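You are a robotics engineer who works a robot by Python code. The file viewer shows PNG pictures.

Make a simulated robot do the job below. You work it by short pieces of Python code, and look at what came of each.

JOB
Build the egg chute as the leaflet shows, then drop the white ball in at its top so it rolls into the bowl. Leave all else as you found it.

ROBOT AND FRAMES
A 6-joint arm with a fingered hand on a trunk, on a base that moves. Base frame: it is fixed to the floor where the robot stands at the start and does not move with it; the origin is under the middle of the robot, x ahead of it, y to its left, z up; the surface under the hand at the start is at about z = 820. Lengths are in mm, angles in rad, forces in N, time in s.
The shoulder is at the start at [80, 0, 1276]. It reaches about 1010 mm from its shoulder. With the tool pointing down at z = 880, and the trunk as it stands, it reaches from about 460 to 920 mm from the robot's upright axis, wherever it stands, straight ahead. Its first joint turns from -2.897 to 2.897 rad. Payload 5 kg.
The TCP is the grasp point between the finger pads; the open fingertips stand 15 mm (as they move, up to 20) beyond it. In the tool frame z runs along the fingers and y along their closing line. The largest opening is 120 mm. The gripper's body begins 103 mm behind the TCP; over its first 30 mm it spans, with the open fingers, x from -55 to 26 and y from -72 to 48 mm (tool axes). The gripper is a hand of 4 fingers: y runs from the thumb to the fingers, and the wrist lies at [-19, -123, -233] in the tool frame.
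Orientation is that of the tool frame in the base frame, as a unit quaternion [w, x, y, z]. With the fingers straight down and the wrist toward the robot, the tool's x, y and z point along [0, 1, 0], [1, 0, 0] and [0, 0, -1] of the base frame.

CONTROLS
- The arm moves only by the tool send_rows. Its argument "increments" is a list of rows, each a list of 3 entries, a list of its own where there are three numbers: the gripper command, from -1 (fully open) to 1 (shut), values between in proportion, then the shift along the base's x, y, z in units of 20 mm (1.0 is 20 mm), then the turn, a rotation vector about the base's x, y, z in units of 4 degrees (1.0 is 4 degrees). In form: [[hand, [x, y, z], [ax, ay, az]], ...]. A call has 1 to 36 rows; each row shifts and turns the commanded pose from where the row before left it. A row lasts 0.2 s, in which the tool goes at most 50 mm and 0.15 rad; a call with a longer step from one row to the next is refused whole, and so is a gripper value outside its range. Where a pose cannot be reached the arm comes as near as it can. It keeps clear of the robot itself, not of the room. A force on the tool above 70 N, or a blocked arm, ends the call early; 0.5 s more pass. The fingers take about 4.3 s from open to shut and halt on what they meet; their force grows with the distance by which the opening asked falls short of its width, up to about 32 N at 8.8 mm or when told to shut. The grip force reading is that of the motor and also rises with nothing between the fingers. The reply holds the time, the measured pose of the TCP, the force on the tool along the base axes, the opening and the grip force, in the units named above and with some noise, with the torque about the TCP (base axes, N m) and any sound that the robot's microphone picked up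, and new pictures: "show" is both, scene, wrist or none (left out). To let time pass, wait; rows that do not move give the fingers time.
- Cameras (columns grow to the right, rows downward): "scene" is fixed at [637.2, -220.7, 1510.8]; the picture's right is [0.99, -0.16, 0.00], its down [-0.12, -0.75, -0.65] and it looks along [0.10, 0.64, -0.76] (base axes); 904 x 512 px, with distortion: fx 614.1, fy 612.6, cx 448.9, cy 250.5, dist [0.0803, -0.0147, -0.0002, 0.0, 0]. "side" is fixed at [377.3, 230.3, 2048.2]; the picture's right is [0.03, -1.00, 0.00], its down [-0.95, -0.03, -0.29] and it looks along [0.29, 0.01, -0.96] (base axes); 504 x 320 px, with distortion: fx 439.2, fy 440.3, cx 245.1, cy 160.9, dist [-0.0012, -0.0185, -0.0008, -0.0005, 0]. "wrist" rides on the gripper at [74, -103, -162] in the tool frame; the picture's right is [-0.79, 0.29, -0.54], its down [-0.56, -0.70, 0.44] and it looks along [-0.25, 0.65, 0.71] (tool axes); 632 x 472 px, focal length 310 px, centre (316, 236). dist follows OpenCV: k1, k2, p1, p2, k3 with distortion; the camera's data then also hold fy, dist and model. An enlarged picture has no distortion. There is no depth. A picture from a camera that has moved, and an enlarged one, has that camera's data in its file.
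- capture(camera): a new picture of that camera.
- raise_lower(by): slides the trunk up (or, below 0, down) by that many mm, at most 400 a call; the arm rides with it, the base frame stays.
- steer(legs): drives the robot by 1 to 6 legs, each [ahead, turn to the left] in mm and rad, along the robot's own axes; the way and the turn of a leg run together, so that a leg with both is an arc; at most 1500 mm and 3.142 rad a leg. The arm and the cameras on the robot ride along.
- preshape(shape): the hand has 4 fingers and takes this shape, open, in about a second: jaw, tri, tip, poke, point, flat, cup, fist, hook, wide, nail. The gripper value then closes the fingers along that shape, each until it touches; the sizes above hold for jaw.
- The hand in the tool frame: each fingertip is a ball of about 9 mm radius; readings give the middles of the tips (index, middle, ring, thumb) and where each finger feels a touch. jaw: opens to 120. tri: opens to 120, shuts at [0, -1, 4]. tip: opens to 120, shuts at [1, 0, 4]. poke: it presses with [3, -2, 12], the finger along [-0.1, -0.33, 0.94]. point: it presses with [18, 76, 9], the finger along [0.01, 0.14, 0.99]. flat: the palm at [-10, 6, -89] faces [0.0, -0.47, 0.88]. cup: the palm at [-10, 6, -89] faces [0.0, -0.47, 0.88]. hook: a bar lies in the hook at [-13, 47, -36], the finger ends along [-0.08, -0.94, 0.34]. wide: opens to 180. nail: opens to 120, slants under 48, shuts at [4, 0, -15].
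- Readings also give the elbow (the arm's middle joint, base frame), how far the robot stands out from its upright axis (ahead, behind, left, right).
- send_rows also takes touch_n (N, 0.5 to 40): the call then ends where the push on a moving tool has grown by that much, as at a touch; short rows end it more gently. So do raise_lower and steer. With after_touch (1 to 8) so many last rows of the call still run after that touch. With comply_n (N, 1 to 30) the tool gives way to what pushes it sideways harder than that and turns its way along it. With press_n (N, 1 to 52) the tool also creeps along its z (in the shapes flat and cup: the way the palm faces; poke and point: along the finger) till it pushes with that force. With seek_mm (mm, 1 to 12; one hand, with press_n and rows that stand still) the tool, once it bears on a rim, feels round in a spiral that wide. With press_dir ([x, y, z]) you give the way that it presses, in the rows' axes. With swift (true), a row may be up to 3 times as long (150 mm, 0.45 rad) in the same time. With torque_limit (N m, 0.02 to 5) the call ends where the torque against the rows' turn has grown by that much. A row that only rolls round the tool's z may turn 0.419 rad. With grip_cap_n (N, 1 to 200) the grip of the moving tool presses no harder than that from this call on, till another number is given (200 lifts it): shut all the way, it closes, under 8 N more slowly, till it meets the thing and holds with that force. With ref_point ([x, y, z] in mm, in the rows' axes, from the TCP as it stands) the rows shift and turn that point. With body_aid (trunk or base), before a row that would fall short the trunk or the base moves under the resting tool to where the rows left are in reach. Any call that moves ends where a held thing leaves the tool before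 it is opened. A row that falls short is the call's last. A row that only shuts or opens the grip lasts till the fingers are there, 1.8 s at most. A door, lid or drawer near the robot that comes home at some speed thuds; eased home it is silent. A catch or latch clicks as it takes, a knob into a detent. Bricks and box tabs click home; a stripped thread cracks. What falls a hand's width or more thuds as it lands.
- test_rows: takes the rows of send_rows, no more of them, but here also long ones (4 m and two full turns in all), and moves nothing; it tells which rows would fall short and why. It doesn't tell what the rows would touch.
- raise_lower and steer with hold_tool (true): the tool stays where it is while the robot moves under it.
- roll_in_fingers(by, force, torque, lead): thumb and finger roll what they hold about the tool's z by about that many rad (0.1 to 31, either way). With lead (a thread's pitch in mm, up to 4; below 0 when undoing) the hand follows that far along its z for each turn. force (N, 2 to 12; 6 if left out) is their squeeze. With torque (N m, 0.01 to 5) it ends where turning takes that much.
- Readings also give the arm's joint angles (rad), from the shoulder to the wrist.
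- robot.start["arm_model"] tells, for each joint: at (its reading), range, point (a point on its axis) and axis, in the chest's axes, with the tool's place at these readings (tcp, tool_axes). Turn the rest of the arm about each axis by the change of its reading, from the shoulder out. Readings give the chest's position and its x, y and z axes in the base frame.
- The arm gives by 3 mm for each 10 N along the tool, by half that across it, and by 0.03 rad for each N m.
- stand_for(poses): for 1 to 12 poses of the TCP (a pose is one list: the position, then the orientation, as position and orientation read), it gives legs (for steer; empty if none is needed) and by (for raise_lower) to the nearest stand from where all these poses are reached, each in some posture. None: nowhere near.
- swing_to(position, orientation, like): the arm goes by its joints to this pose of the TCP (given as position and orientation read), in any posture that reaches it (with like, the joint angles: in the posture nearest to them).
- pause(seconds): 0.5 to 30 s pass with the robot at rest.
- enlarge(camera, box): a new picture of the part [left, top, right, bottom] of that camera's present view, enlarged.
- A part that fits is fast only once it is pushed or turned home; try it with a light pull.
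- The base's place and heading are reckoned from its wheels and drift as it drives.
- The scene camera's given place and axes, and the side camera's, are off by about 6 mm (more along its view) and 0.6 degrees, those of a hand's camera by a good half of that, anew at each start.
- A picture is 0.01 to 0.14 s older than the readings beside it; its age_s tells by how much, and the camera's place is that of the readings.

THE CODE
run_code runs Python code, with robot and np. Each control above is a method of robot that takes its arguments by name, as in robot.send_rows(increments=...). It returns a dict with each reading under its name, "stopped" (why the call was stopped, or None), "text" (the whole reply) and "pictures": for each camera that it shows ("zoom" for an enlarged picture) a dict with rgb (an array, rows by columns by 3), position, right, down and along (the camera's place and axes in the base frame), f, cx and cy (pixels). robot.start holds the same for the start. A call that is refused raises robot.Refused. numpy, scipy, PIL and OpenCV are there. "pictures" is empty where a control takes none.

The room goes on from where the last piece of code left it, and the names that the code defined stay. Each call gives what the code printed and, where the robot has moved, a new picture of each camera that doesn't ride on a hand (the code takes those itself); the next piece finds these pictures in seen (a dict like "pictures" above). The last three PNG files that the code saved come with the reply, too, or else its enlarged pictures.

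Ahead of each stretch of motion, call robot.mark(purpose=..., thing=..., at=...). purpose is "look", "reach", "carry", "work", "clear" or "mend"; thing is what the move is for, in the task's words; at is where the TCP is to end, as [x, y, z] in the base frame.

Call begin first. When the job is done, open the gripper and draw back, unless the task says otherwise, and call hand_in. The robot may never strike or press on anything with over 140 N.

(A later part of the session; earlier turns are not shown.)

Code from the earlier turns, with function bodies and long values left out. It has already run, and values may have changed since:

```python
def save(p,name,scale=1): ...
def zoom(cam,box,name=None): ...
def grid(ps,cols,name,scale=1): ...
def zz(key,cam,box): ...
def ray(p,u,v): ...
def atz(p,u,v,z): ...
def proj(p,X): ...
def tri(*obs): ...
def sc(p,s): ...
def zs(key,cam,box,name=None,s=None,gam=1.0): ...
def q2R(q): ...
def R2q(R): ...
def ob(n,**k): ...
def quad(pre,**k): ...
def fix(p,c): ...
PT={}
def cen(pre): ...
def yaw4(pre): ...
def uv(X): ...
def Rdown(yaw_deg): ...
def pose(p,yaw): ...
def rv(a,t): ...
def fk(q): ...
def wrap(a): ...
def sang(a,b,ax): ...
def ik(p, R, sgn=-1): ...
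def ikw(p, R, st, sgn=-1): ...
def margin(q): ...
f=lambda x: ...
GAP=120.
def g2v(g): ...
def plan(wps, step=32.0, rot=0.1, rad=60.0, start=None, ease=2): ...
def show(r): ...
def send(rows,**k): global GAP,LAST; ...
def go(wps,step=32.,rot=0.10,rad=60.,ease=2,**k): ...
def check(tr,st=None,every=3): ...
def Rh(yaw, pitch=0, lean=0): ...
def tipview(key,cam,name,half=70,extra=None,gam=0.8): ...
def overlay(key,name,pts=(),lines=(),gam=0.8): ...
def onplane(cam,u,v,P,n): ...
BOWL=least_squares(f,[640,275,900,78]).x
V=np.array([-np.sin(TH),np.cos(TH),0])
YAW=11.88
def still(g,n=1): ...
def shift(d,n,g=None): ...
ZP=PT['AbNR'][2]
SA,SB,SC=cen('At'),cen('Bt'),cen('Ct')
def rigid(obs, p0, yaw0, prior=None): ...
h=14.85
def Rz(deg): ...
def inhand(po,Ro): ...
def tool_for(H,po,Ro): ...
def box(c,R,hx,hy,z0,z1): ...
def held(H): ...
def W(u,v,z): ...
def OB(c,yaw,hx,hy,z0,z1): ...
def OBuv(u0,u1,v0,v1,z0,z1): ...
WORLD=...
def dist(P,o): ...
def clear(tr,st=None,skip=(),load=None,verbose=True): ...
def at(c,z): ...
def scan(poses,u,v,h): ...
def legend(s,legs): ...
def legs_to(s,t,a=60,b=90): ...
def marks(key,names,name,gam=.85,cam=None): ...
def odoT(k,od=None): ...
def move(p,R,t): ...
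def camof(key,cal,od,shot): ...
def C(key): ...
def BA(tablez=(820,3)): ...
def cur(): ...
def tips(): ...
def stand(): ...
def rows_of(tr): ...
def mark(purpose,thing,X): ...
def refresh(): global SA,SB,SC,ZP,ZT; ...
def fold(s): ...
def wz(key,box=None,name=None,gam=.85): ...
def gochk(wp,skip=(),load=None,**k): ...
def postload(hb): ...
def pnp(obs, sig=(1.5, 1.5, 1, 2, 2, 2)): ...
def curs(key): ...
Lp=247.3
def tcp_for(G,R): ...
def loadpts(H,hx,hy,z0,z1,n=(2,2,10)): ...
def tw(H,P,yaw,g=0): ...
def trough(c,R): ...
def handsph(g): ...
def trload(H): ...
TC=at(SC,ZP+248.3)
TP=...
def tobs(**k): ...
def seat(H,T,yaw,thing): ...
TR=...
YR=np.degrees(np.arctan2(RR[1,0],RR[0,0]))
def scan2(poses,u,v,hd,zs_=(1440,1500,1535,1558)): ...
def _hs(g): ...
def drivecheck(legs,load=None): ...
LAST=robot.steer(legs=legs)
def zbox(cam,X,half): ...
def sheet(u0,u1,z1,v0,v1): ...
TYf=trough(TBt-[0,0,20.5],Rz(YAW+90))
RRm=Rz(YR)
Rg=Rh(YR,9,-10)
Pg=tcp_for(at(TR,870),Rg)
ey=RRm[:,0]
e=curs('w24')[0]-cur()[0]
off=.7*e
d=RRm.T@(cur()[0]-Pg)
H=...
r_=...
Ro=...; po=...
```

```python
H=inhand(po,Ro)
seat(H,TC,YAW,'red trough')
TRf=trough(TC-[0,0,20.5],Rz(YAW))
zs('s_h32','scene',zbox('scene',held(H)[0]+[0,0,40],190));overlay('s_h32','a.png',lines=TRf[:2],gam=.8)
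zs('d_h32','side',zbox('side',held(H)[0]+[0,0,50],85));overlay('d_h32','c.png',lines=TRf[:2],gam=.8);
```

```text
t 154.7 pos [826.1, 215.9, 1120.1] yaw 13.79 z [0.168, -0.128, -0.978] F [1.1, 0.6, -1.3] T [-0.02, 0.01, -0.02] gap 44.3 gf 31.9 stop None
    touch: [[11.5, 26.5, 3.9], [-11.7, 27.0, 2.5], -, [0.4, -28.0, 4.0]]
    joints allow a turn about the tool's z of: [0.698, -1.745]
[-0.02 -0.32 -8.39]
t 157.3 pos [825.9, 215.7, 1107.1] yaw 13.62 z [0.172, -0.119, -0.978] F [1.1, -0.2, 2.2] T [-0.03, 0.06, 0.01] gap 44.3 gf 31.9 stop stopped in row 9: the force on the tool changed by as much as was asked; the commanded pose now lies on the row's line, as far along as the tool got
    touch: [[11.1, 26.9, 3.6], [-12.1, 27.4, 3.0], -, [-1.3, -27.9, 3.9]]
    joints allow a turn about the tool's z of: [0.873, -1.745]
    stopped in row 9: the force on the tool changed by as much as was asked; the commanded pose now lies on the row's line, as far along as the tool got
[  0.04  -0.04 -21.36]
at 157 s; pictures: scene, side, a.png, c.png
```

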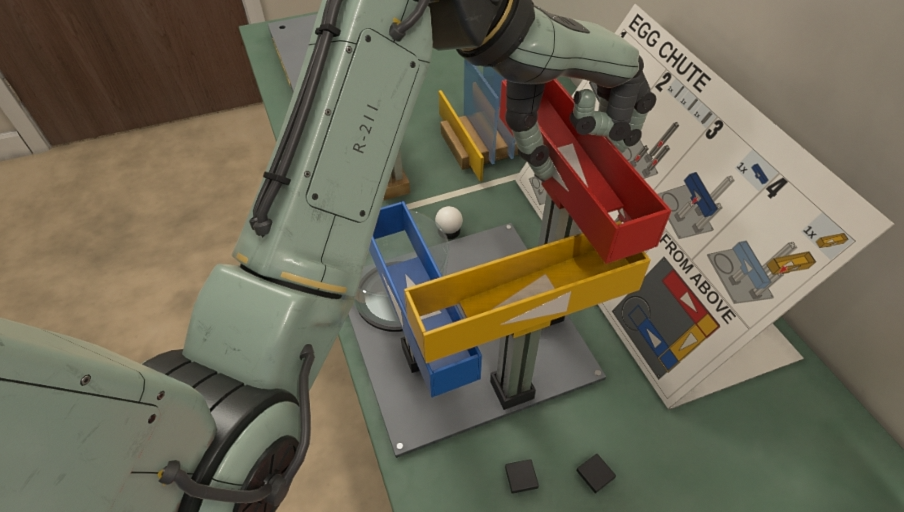

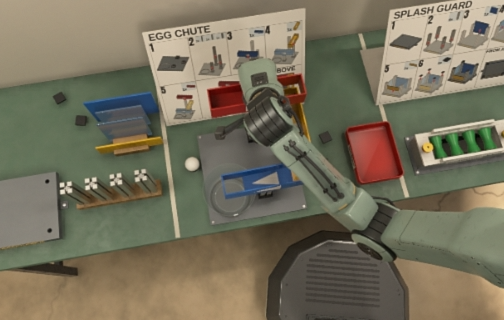

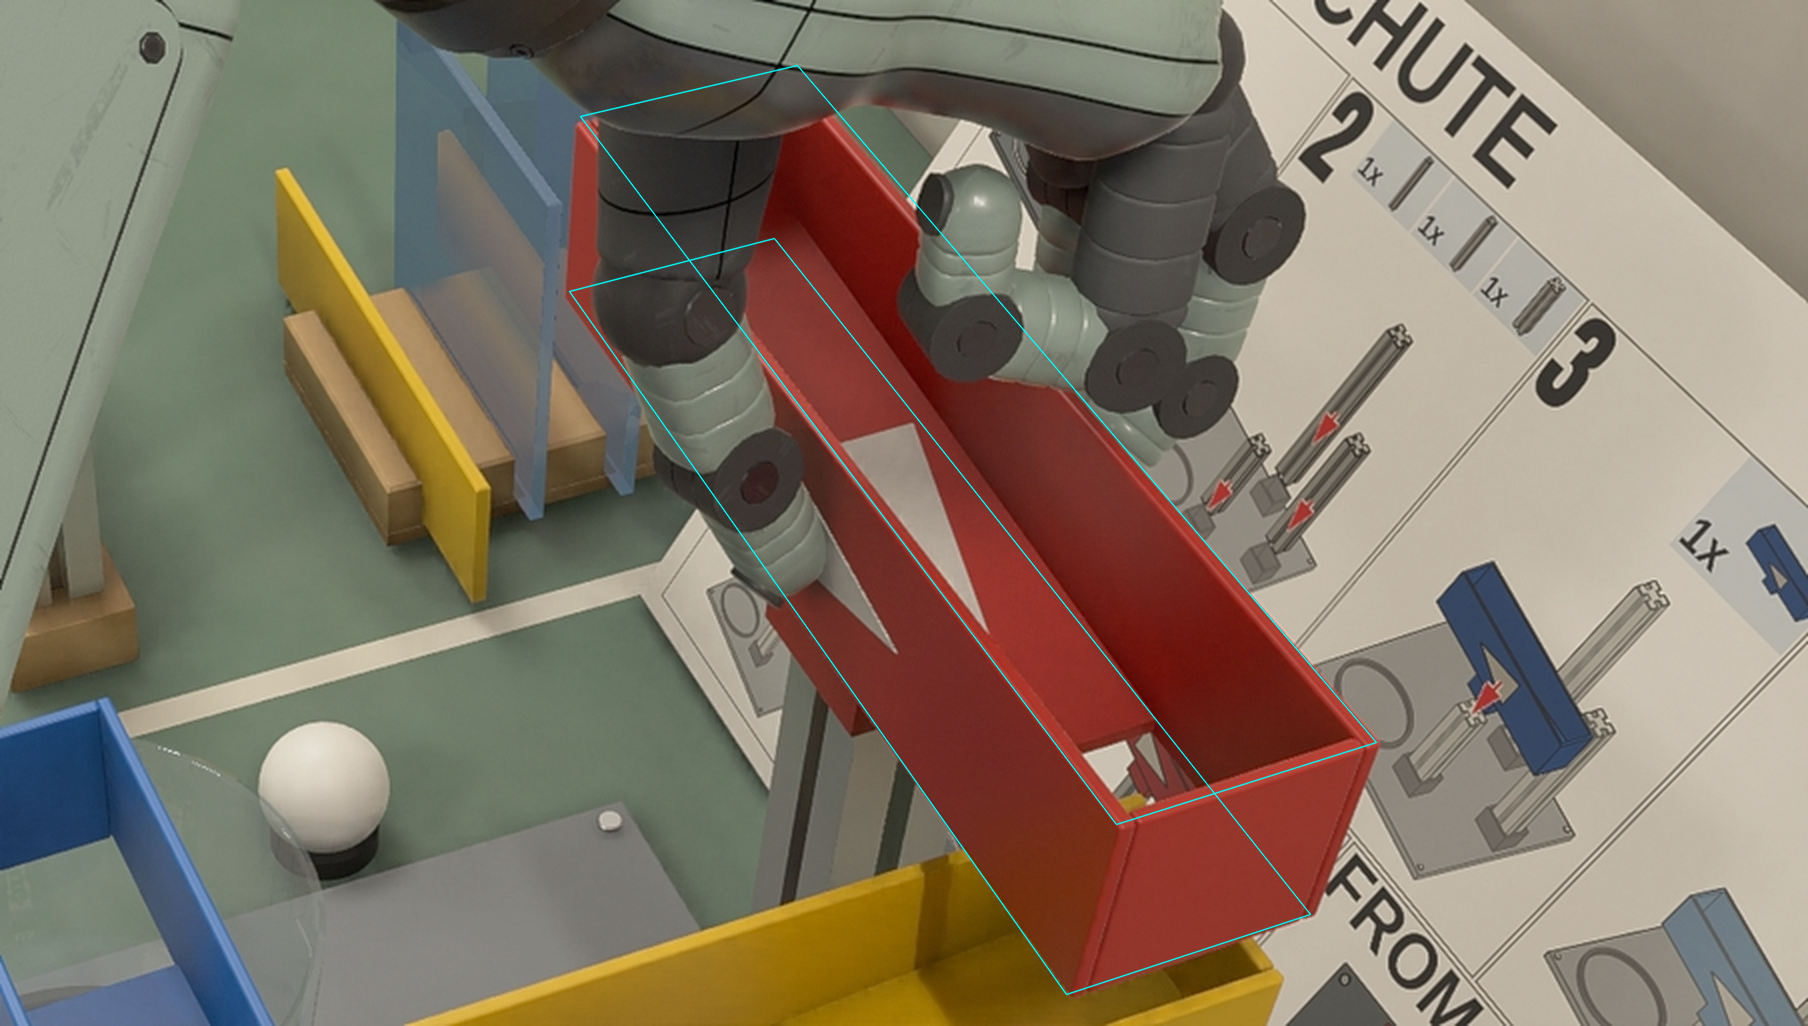

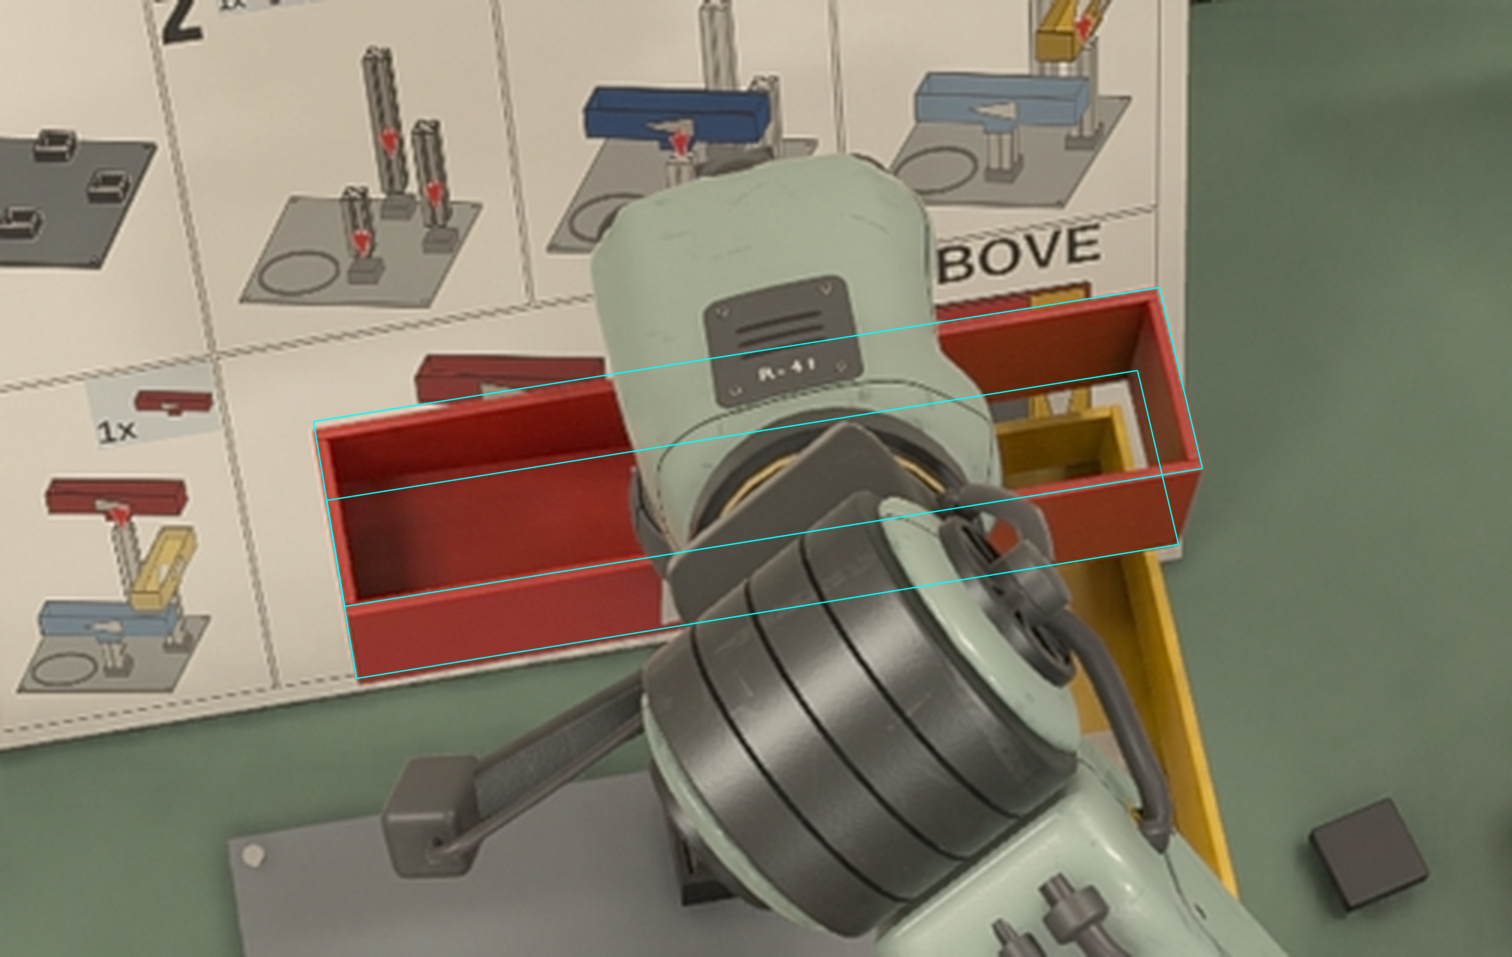

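```python
WORLD['red']=OB(SC,YAW,27,113.5,1077,1126);MING=30
BALL=PT['ball'].copy();Rg=Rh(YAW+3);Pg=BALL-Rg@np.array([0.2,0.8,3.6])
p,R=cur()
wp=[(p+[0,0,62],R,66),(W(825,215,1172),Rh(YAW+2,3,-5),64),(W(795,252,1080),Rg,62),(Pg+6*V+[0,0,110],Rg,62),(Pg+[0,0,50],Rg,62)]
tr=plan(wp,rad=35,step=32,start=(p,R,64));m,b=clear(tr);t=robot.test_rows(increments=rows_of(tr))['text'];print(t)
m2,b2=clear(tr[4:]);clear([(Pg,Rg,54)])
if m>0.04 and 'every row' in t and min(v[0] for v in b2.values())>=12:
    mark('clear','red trough',p+[0,0,62]);send(still(64,1));mark('reach','white ball',Pg);send(rows_of(tr))
    wz('w27_z',[180,180,420,400]);overlay('w27_z','a.png',[BALL,PT['scFL']]+list(tips()))
    zs('s_h33','scene',[340,50,720,410]);overlay('s_h33','c.png',lines=TYf[:2]+TRf[:2],gam=.8)
```

```text
joint margin 0.19 at 6 of 18 max dq [0.04 0.06 0.08 0.03 0.08 0.07] [((3, 1), ('hand', 'red')), ((5, 18), ('hand', 'bowl')), ((22, 18), ('hand', 'ball')), ((24, 0), ('hand', 'p3'))]
every row is in reach
fingertips at the last pose, as now bent (base frame): [[754.0, 410.0, 890.0], [761.0, 388.0, 892.0], [731.0, 359.0, 974.0], [694.0, 381.0, 893.0]]
joint margin 0.19 at 2 of 14 max dq [0.04 0.05 0.08 0.03 0.08 0.07] [((5, 14), ('hand', 'bowl')), ((22, 14), ('hand', 'ball')), ((29, 11), ('hand', 'red'))]
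joint margin 0.72 at 0 of 0 max dq  [((-1, 0), ('hand', 'bowl')), ((1, 0), ('hand', 'ball')), ((13, 0), ('hand', 'table')), ((21, 0), ('hand', 'blue')), ((35, 0), ('hand', 'rack')), ((43, 0), ('arm', 'blue'))]
at 157 s; pictures: scene, side
```

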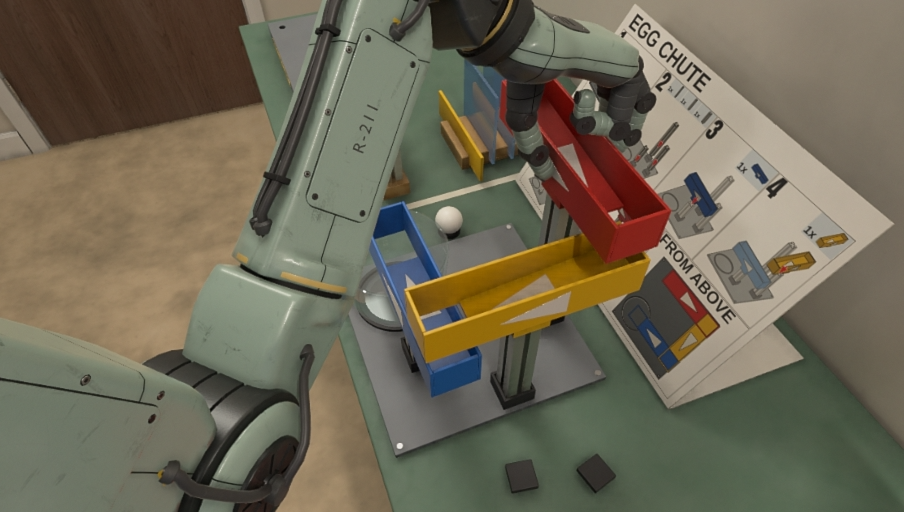

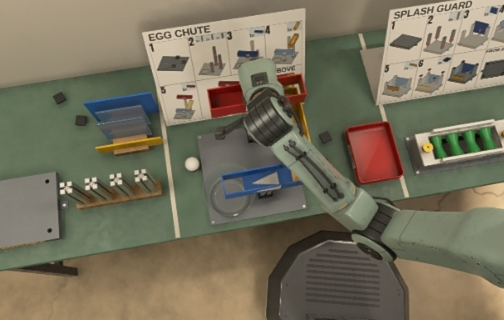

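```python
import inspect
print(list(WORLD.keys()))
print(WORLD['bowl'])
print(cur(), GAP)
print(wp)
print(Pg, BALL, BOWL)
```

```text
['table', 'wall', 'rack', 'panel', 'panel2', 'bowl', 'p1', 'p2', 'p3', 'blue', 'ypanel', 'ball', 'cam', 'tray', 'leafA', 'leafB', 'yellow', 'red']
(array([638.17, 276.79, 873.  ]), array([[ 0.98, -0.21,  0.  ],
       [ 0.21,  0.98,  0.  ],
       [ 0.  ,  0.  ,  1.  ]]), array([71., 71., 53.]))
(array([ 825.02,  211.37, 1107.1 ]), array([[-0.2 ,  0.96,  0.17],
       [ 0.97,  0.22, -0.12],
       [-0.15,  0.14, -0.98]])) 0.0
[(array([ 825.02,  211.37, 1169.1 ]), array([[-0.2 ,  0.96,  0.17],
       [ 0.97,  0.22, -0.12],
       [-0.15,  0.14, -0.98]]), 66), (array([ 763.07,  380.23, 1172.  ]), array([[-0.24,  0.97,  0.07],
       [ 0.97,  0.24, -0.07],
       [-0.09,  0.05, -0.99]]), 64), (array([ 726.09,  410.26, 1080.  ]), array([[-0.26,  0.97,  0.  ],
       [ 0.97,  0.26,  0.  ],
       [ 0.  ,  0.  , -1.  ]]), 62), (array([725.75, 393.93, 957.53]), array([[-0.26,  0.97,  0.  ],
       [ 0.97,  0.26,  0.  ],
       [ 0.  ,  0.  , -1.  ]]), 62), (array([726.99, 388.06, 897.53]), array([[-0.26,  0.97,  0.  ],
       [ 0.97,  0.26,  0.  ],
       [ 0.  ,  0.  , -1.  ]]), 62)]
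[726.99 388.06 847.53] [727.71 388.46 843.93] [638.17 276.79 925.36  70.98]
at 157 s; pictures: none, as the robot has not moved
```

```python
WORLD.pop('bowl',None)
for i in range(12):
    WORLD['bowl%d'%i]=OB(BOWL[:2],i*15,72.,72*np.tan(np.radians(7.5)),820,926)
p,R=cur()
tr=plan(wp,rad=35,step=32,start=(p,R,64))
m,best=clear(tr[4:],skip=('ball',))
print(tips())
# final grasp
for g in (62,54,40):
    clear([(Pg,Rg,g)],skip=('ball',))
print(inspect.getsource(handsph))
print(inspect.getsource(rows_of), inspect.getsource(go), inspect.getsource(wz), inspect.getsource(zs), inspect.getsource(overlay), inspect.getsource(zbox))
```

```text
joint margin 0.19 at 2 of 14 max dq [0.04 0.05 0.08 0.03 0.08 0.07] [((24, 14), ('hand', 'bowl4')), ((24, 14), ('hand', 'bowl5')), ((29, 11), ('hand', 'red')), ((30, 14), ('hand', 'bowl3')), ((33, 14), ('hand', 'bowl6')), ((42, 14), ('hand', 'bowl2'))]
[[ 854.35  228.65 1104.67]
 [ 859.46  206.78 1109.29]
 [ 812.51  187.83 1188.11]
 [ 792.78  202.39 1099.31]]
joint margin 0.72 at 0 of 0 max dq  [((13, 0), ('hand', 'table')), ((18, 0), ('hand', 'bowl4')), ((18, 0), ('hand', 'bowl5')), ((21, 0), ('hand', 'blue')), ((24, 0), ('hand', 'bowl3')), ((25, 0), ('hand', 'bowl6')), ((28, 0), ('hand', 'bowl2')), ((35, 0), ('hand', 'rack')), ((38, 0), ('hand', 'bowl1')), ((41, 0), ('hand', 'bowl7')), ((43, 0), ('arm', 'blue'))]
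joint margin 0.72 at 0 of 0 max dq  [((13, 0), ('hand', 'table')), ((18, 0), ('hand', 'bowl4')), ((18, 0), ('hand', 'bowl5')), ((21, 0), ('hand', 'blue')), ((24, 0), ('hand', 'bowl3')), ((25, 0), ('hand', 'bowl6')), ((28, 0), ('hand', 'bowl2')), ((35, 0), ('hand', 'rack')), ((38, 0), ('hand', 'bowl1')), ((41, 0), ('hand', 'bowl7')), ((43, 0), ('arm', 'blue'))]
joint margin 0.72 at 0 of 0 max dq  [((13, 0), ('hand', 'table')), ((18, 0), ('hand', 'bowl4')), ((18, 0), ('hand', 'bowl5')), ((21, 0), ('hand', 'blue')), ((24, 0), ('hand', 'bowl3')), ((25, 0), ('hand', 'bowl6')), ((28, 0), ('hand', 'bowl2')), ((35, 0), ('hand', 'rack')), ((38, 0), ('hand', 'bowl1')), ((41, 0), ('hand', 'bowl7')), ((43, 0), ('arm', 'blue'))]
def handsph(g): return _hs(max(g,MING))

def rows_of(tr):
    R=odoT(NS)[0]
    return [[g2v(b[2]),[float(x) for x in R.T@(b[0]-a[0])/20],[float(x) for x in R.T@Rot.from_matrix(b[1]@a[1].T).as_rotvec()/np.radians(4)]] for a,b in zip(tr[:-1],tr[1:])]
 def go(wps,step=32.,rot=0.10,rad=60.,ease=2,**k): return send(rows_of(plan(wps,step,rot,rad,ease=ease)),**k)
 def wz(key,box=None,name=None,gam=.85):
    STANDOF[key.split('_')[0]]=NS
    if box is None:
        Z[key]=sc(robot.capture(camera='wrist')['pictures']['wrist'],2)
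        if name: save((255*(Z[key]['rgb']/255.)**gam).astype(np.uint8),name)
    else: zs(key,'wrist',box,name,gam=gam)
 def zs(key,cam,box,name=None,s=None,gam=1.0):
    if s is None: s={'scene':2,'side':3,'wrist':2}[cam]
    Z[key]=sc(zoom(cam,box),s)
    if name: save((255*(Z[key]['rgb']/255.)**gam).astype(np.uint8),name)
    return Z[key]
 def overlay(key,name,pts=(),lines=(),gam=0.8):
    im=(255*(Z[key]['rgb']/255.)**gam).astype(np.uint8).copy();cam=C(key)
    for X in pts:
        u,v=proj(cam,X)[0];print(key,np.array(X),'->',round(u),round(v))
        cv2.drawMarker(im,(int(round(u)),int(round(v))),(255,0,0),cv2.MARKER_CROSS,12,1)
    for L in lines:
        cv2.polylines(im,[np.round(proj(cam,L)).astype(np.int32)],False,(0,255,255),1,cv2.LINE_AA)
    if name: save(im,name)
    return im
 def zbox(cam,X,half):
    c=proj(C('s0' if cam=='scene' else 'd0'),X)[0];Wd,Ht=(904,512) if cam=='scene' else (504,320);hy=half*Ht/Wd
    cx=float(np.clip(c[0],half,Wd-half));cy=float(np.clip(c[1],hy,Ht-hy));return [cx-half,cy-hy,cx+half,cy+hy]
at 157 s; pictures: none, as the robot has not moved
```

```python
p,R=cur()
mark('clear','red trough',p+[0,0,62]); send(still(64,1))
print(tips())
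p2,R2=cur()
mark('reach','white ball',Pg)
wp=[(p2+[0,0,62],R2,66),(W(825,215,1172),Rh(YAW+2,3,-5),64),(W(795,252,1080),Rg,62),(Pg+6*V+[0,0,110],Rg,62),(Pg+[0,0,50],Rg,62)]
if LAST['stopped'] is None and LAST['opening']>55 if 'opening' in LAST else True:
    go(wp,rad=35,step=32)
    print(cur(),tips())
    wz('w27',None,'a.png')
else:
    print(LAST['text'])
```

```text
t 158.7 pos [825.4, 215.8, 1106.9] yaw 13.67 z [0.164, -0.126, -0.978] F [0.1, 0.0, -0.6] T [-0.01, -0.01, -0.02] gap 64.5 gf 0.2 stop None
    mean force: [-0.02, 0.23, 1.32]
    joints allow a turn about the tool's z of: [0.873, -1.745]
[[ 863.09  230.74 1105.71]
 [ 867.16  207.92 1110.89]
 [ 811.73  186.06 1174.82]
 [ 783.85  201.31 1098.17]]
t 162.8 pos [726.1, 389.4, 894.1] yaw 15.53 z [-0.001, -0.002, -1.0] F [-0.4, -0.3, 0.0] T [-0.02, 0.02, 0.02] gap 62.6 gf 0.1 stop None
    joints allow a turn about the tool's z of: [0.873, -2.094]
(array([727.1 , 386.13, 894.1 ]), array([[-0.26,  0.97, -0.  ],
       [ 0.97,  0.26, -0.  ],
       [-0.  , -0.  , -1.  ]])) [[762.89 407.15 889.82]
 [769.04 385.19 889.75]
 [727.24 352.21 959.25]
 [687.56 376.02 890.46]]
at 163 s; pictures: scene, side, a.png
```

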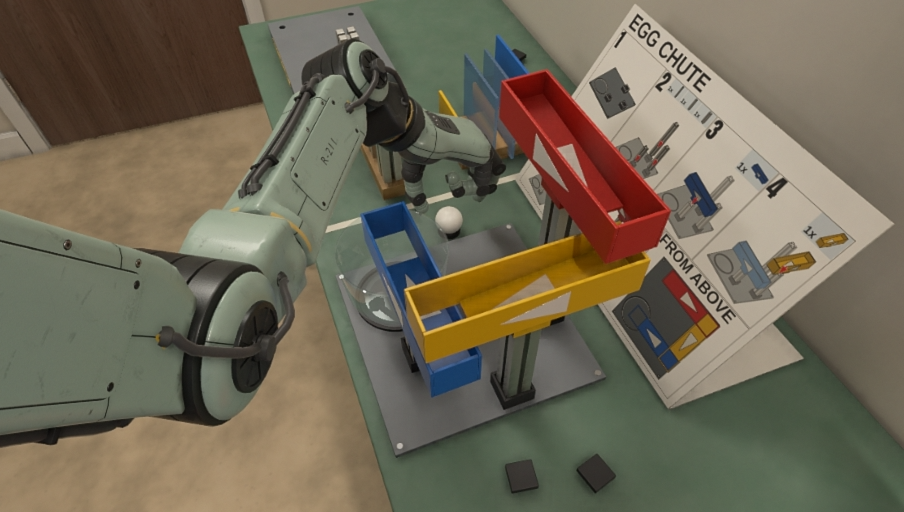

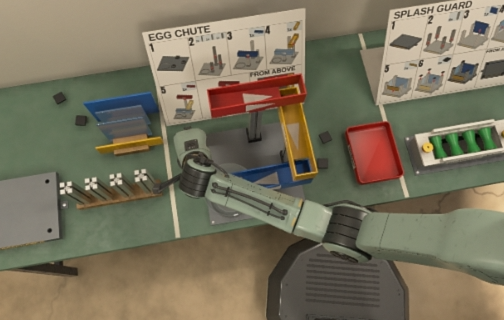

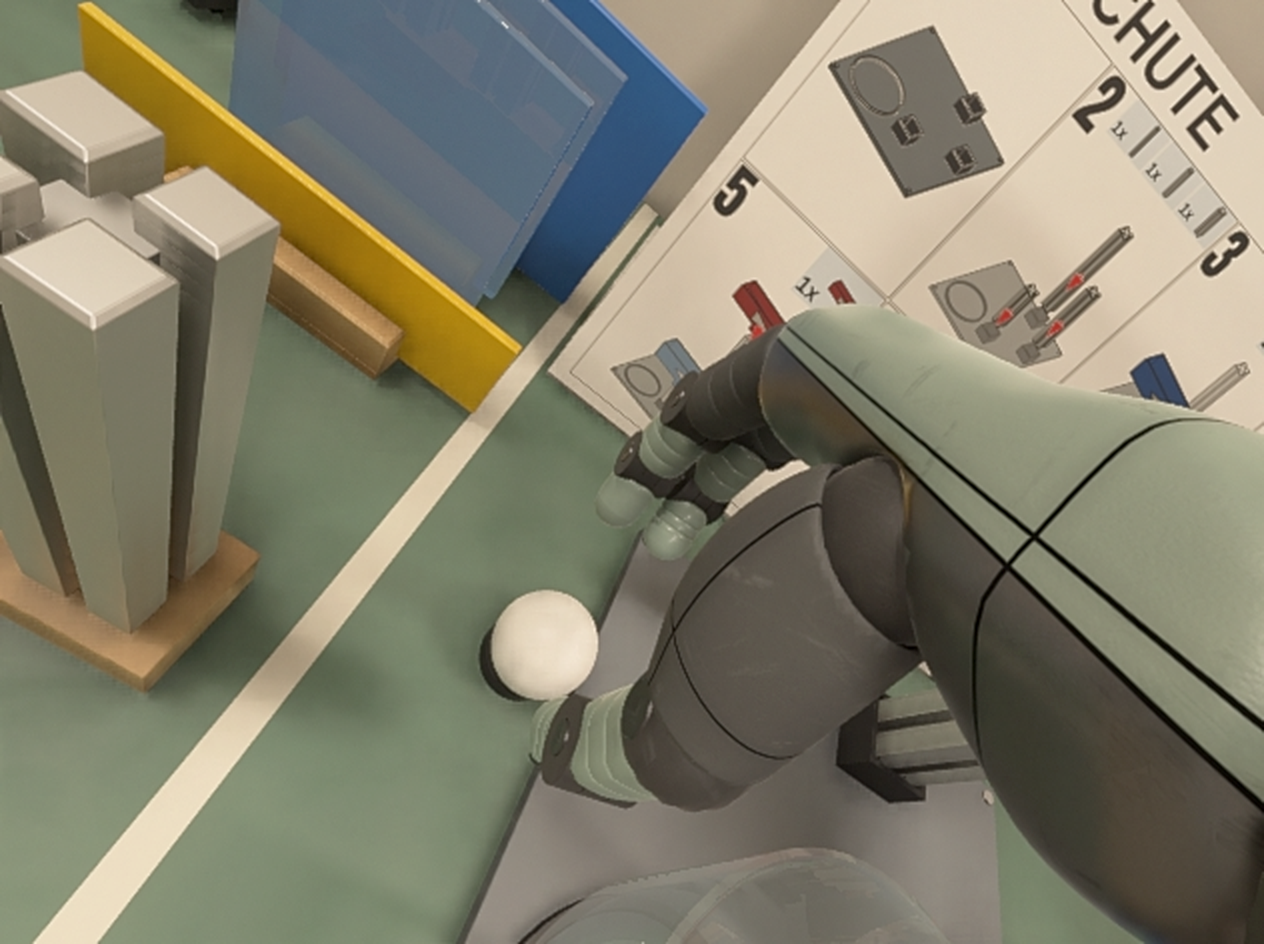

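```python
def circ(X,r,cam):
    c=np.array(cam['position'] if isinstance(cam,dict) and 'position' in cam else cam[0]);d=X-c;d/=np.linalg.norm(d);a=np.cross(d,[0,0,1.]);a/=np.linalg.norm(a);b=np.cross(d,a)
    t=np.linspace(0,2*np.pi,60)[:,None];return X+r*(a*np.cos(t)+b*np.sin(t))
wz('w27_b',[190,230,390,380],None)
print(type(C('w27_b')), C('w27_b').keys() if isinstance(C('w27_b'),dict) else '')
T=tips()
overlay('w27_b','a.png',[BALL],[circ(BALL,20,C('w27_b'))]+[circ(t,9,C('w27_b')) for t in T[[0,1,3]]])
zs('s_b1','scene',zbox('scene',BALL+[0,0,25],80))
overlay('s_b1','b.png',[BALL],[circ(BALL,20,C('s_b1'))]+[circ(t,9,C('s_b1')) for t in T[[0,1,3]]])
def boxlines(o):
    c,Rm,h=o;P=np.array([[sx,sy,sz] for sz in(-1,1) for sx,sy in((-1,-1),(1,-1),(1,1),(-1,1))])*h@Rm.T+c
    return [P[[0,1,2,3,0]],P[[4,5,6,7,4]]]+[P[[i,i+4]] for i in range(4)]
print(WORLD['rack'], C('w27')['position'], uv(C('w27')['position']))
print(dist(np.array([C('w27')['position'],C('w27')['position']-[0,0,47]]),WORLD['rack']))
for px in ([278,226],[178,283],[95,325]):
    print(uv(atz('w27',px,WORLD['rack'][0][2]+WORLD['rack'][2][2])) if False else '')
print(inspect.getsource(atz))
```

```text
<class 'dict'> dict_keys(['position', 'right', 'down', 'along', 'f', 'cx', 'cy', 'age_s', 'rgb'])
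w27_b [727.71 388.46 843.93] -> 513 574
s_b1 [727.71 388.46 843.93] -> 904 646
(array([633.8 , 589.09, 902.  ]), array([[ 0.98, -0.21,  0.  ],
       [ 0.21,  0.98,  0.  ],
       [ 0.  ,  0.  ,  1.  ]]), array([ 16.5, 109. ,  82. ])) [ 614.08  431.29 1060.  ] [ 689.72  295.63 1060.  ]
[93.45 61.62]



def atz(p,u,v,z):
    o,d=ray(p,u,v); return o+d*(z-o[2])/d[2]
at 163 s; pictures: a.png, b.png
```

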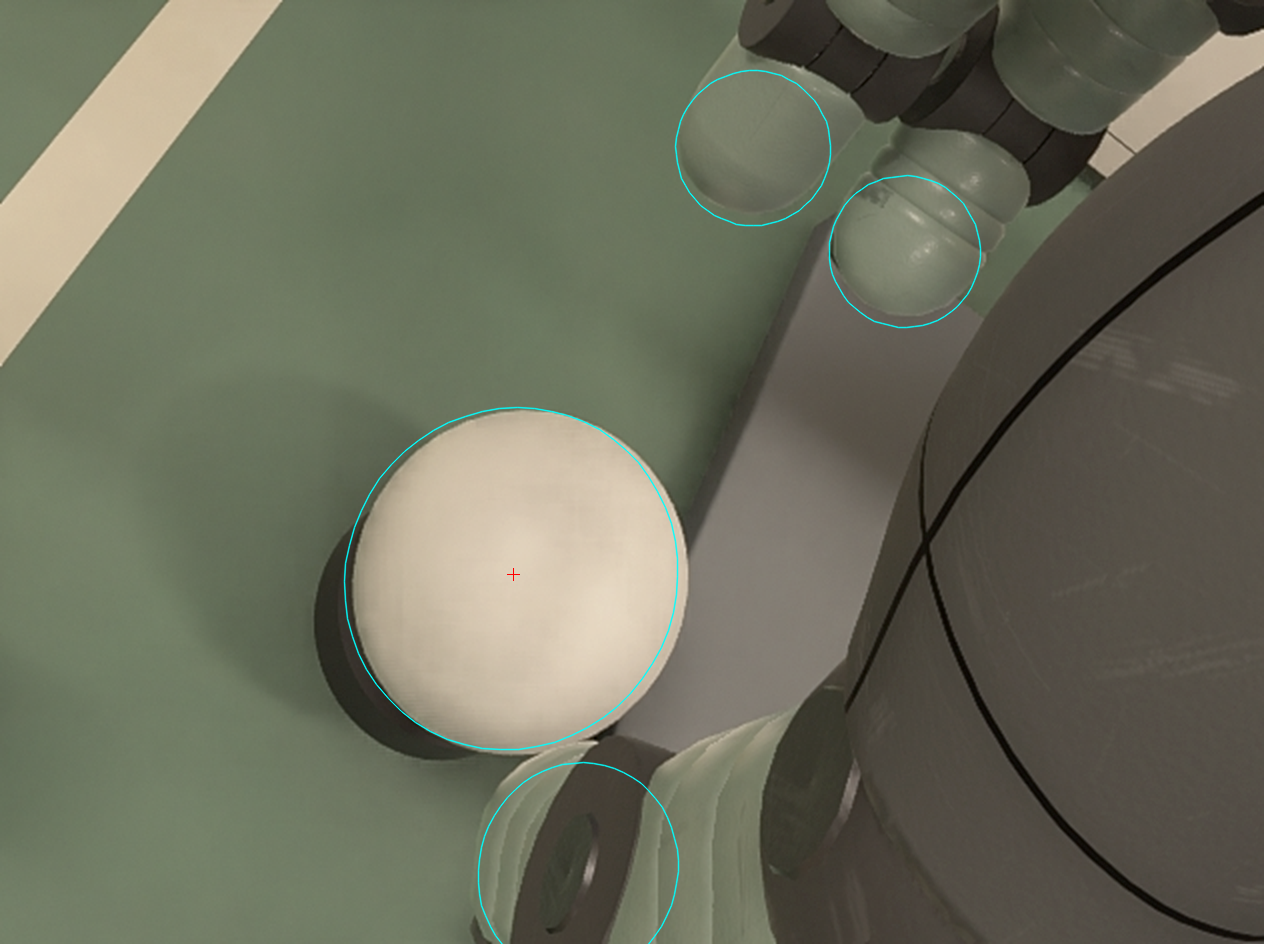

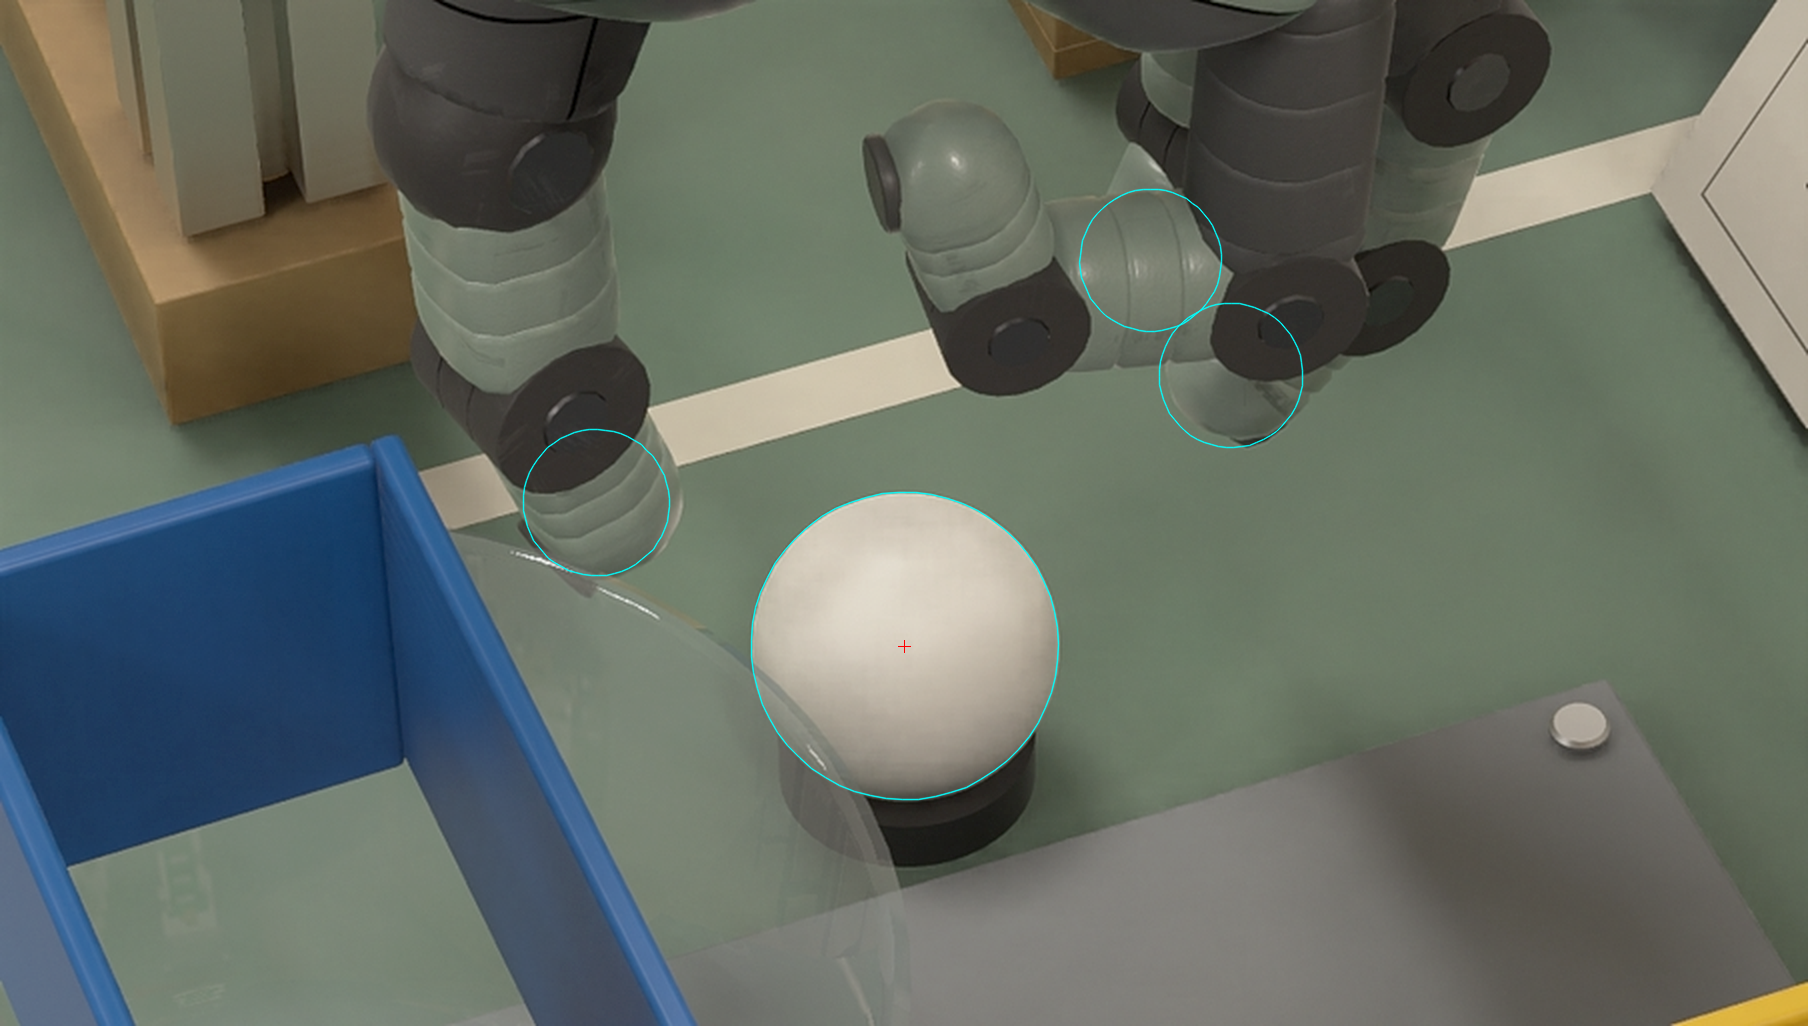

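```python
Pg2=Pg+[0,0,-1.0]-0.4*V
mark('reach','white ball',Pg2)
go([(Pg2,Rg,56)],step=16,ease=2)
p,R=cur();print(p,p-Pg2,tips())
if LAST['stopped'] is None and np.linalg.norm(p-Pg2)<3.0:
    send(still(0,2),grip_cap_n=8)
    print(LAST['text'])
    T=tips();print(T,np.linalg.norm(T-BALL,axis=1))
wz('w28',[170,230,430,424],'a.png')
zs('s_b2','scene',zbox('scene',BALL+[0,0,25],80))
overlay('s_b2','b.png',[BALL],[circ(BALL,20,C('s_b2'))])
```

```text
t 164.0 pos [726.4, 392.8, 848.6] yaw 15.53 z [-0.001, -0.002, -1.0] F [0.4, 0.3, -0.2] T [-0.01, -0.01, 0.01] gap 56.8 gf 0.0 stop None
    joints allow a turn about the tool's z of: [0.524, -1.92]
[727.43 389.53 848.6 ] [0.36 1.86 2.07] [[760.54 408.58 843.63]
 [765.88 387.76 844.46]
 [727.57 355.6  913.75]
 [690.8  379.77 844.06]]
t 166.1 pos [726.1, 392.5, 848.7] yaw 15.53 z [-0.001, -0.002, -1.0] F [-1.1, -0.4, -0.9] T [-0.01, -0.01, -0.01] gap 32.6 gf 5.9 stop None
    mean force: [0.01, 0.04, 0.23]
    touch: [[7.1, 16.0, 4.8], [-8.9, 18.9, 5.3], -, [-0.7, -20.3, 4.5]]
    joints allow a turn about the tool's z of: [0.524, -1.92]
clock: 166.1
position: [726.1, 392.5, 848.7]
orientation: [0.0, 0.605, 0.796, -0.001]
force: [-1.1, -0.4, -0.9]
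mean force: [0.01, 0.04, 0.23]
wrist_torque: [-0.01, -0.01, -0.01]
finger_gap: 32.6
gripper_force: 5.9
shape: tri
fingertips: [[11.0, 23.2, 5.7], [-10.7, 26.0, 4.3], [-33.4, -8.2, -72.9], [0.3, -27.4, 4.7]]
touch: [[7.1, 16.0, 4.8], [-8.9, 18.9, 5.3], -, [-0.7, -20.3, 4.5]]
joint angles: [-1.279, 0.429, 0.0, 0.963, -0.6, -1.075, 1.178]
elbow: [508.9, 32.0, 1177.3]
joints allow a turn about the tool's z of: [0.524, -1.92]
trunk travel left (down, up): [-814.0, 26.0]
robot x, y, heading: [364.4, -158.8, -0.038]
stands out: [419.0, 296.0, 618.0, 338.0]
chest position: [359.9, -159.7, 1534.3]
chest axes: [[0.9993, -0.0379, 0.0001], [0.0379, 0.9993, -0.0002], [-0.0001, 0.0002, 1.0]]
[[746.71 405.82 842.95]
 [755.   385.58 844.37]
 [727.89 354.96 921.65]
 [700.57 382.47 844.04]] [25.76 27.45 84.63 27.79]
s_b2 [727.71 388.46 843.93] -> 904 646
at 166 s; pictures: scene, side, a.png, b.png
```

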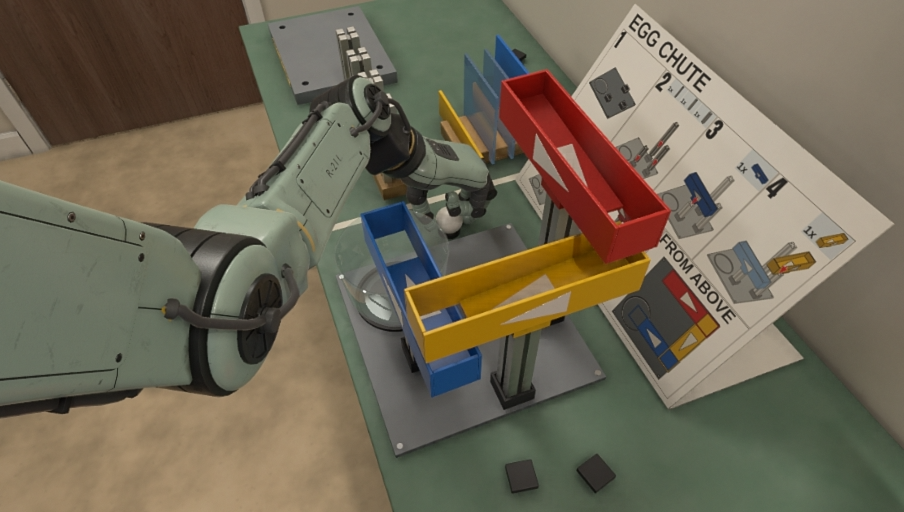

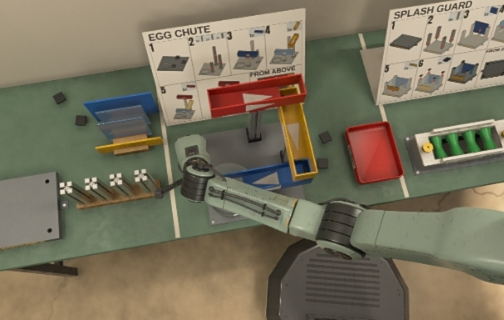

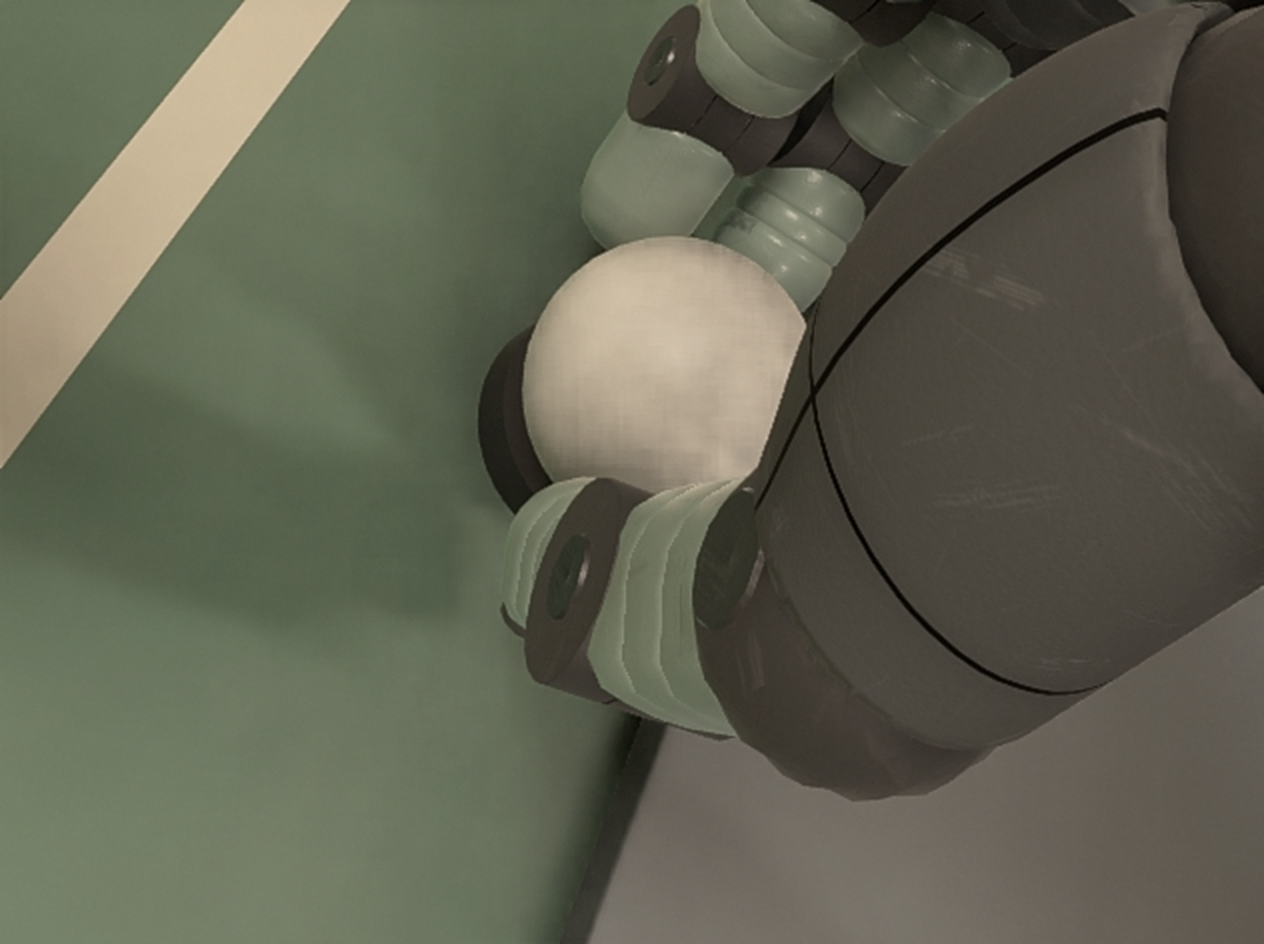

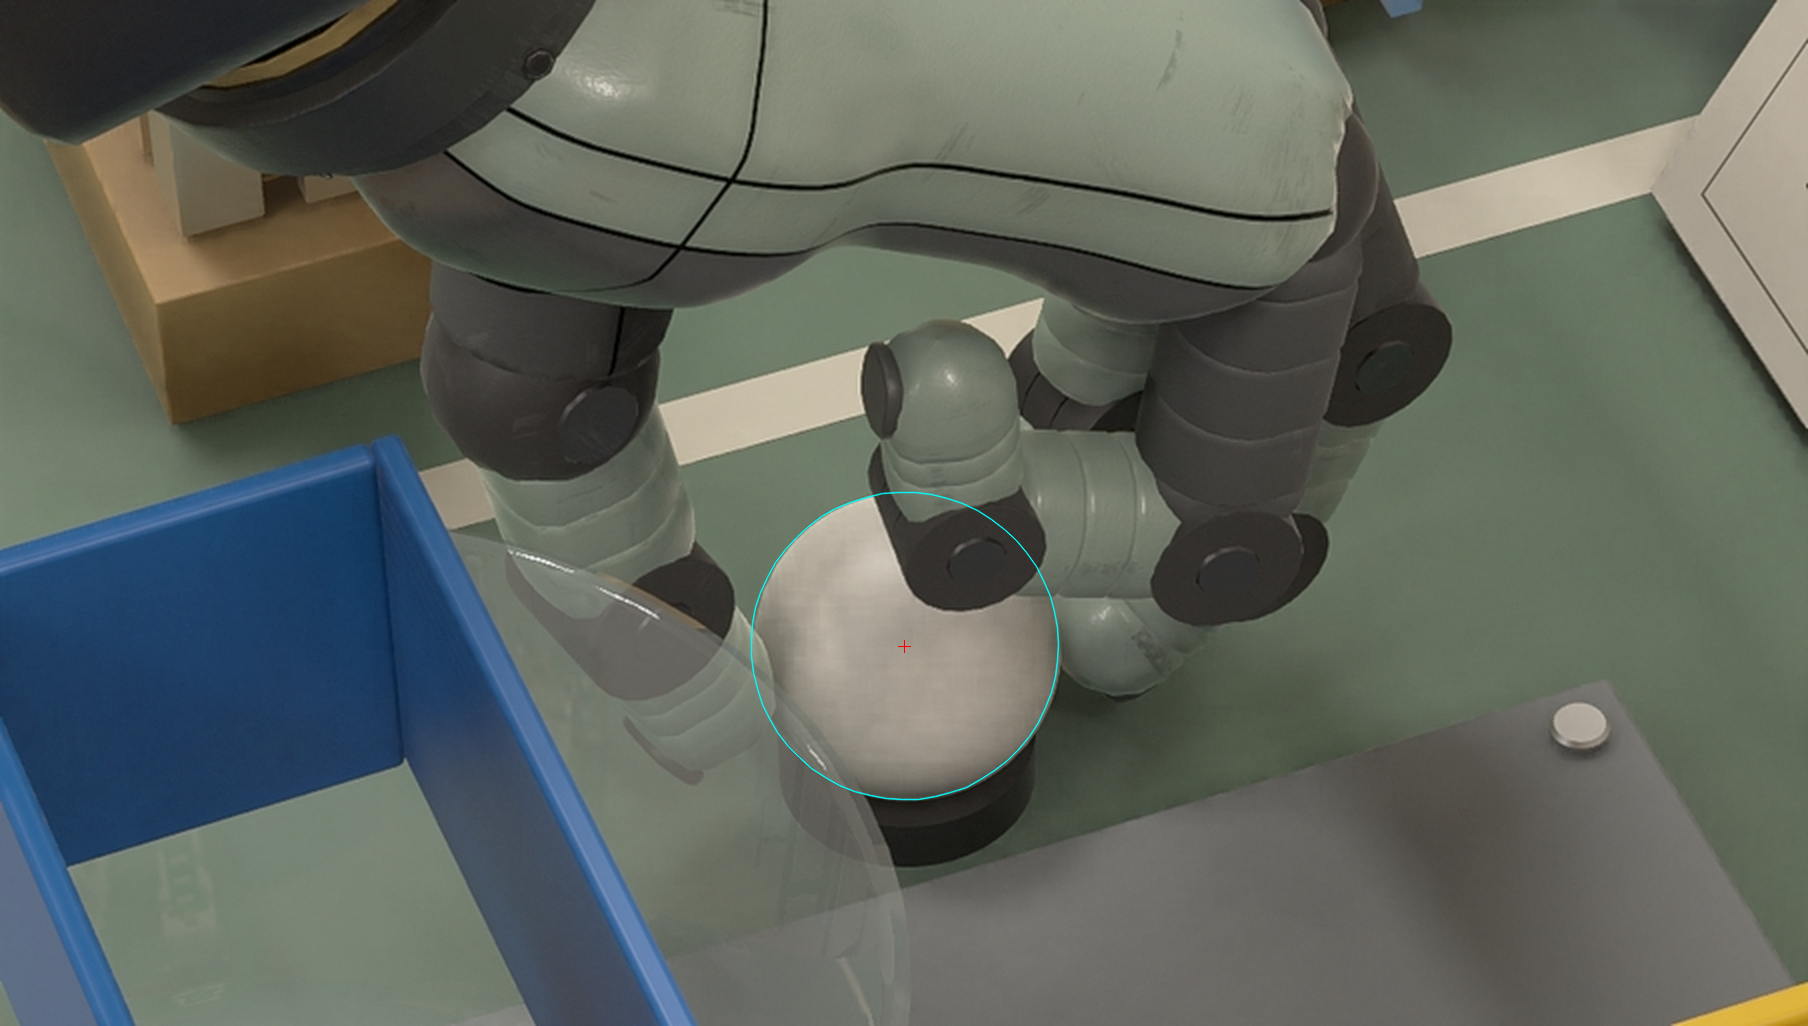

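```python
p,R=cur()
bt=np.array([-1.5,0.4,4.7])  # ball centre in tool frame
print(uv(SC),uv(TC),WORLD['red'],uv(WORLD['red'][0]))
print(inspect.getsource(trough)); print(type(TRf), [uv(x) for x in TRf[0]] if isinstance(TRf,list) else TRf)
DROP=np.array([*(SC+80*V)[:2],1139.])
for pit,le in ((0,0),(0,-5),(3,-5),(0,-10),(5,-8)):
    Rd=Rh(YAW,pit,le);Pd=DROP-Rd@bt
    print(pit,le,[round(margin(ikw(Pd+[0,0,dz],Rd,stand())[0]),2) for dz in (0,30,60,90)])
```

```text
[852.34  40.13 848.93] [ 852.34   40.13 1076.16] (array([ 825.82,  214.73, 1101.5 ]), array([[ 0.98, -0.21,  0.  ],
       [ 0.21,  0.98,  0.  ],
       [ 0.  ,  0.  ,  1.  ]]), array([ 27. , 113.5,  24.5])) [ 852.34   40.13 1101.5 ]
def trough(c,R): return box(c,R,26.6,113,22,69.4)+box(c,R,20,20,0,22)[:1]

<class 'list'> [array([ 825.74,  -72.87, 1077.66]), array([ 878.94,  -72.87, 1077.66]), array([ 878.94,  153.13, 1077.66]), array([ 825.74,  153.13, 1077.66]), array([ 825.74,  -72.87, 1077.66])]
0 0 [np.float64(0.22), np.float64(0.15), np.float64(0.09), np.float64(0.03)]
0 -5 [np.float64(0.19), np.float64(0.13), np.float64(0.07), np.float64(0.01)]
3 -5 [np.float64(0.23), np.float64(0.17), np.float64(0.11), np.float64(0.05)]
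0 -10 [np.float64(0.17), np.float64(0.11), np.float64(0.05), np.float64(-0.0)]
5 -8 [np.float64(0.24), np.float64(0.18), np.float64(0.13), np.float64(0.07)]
at 166 s; pictures: none, as the robot has not moved
```

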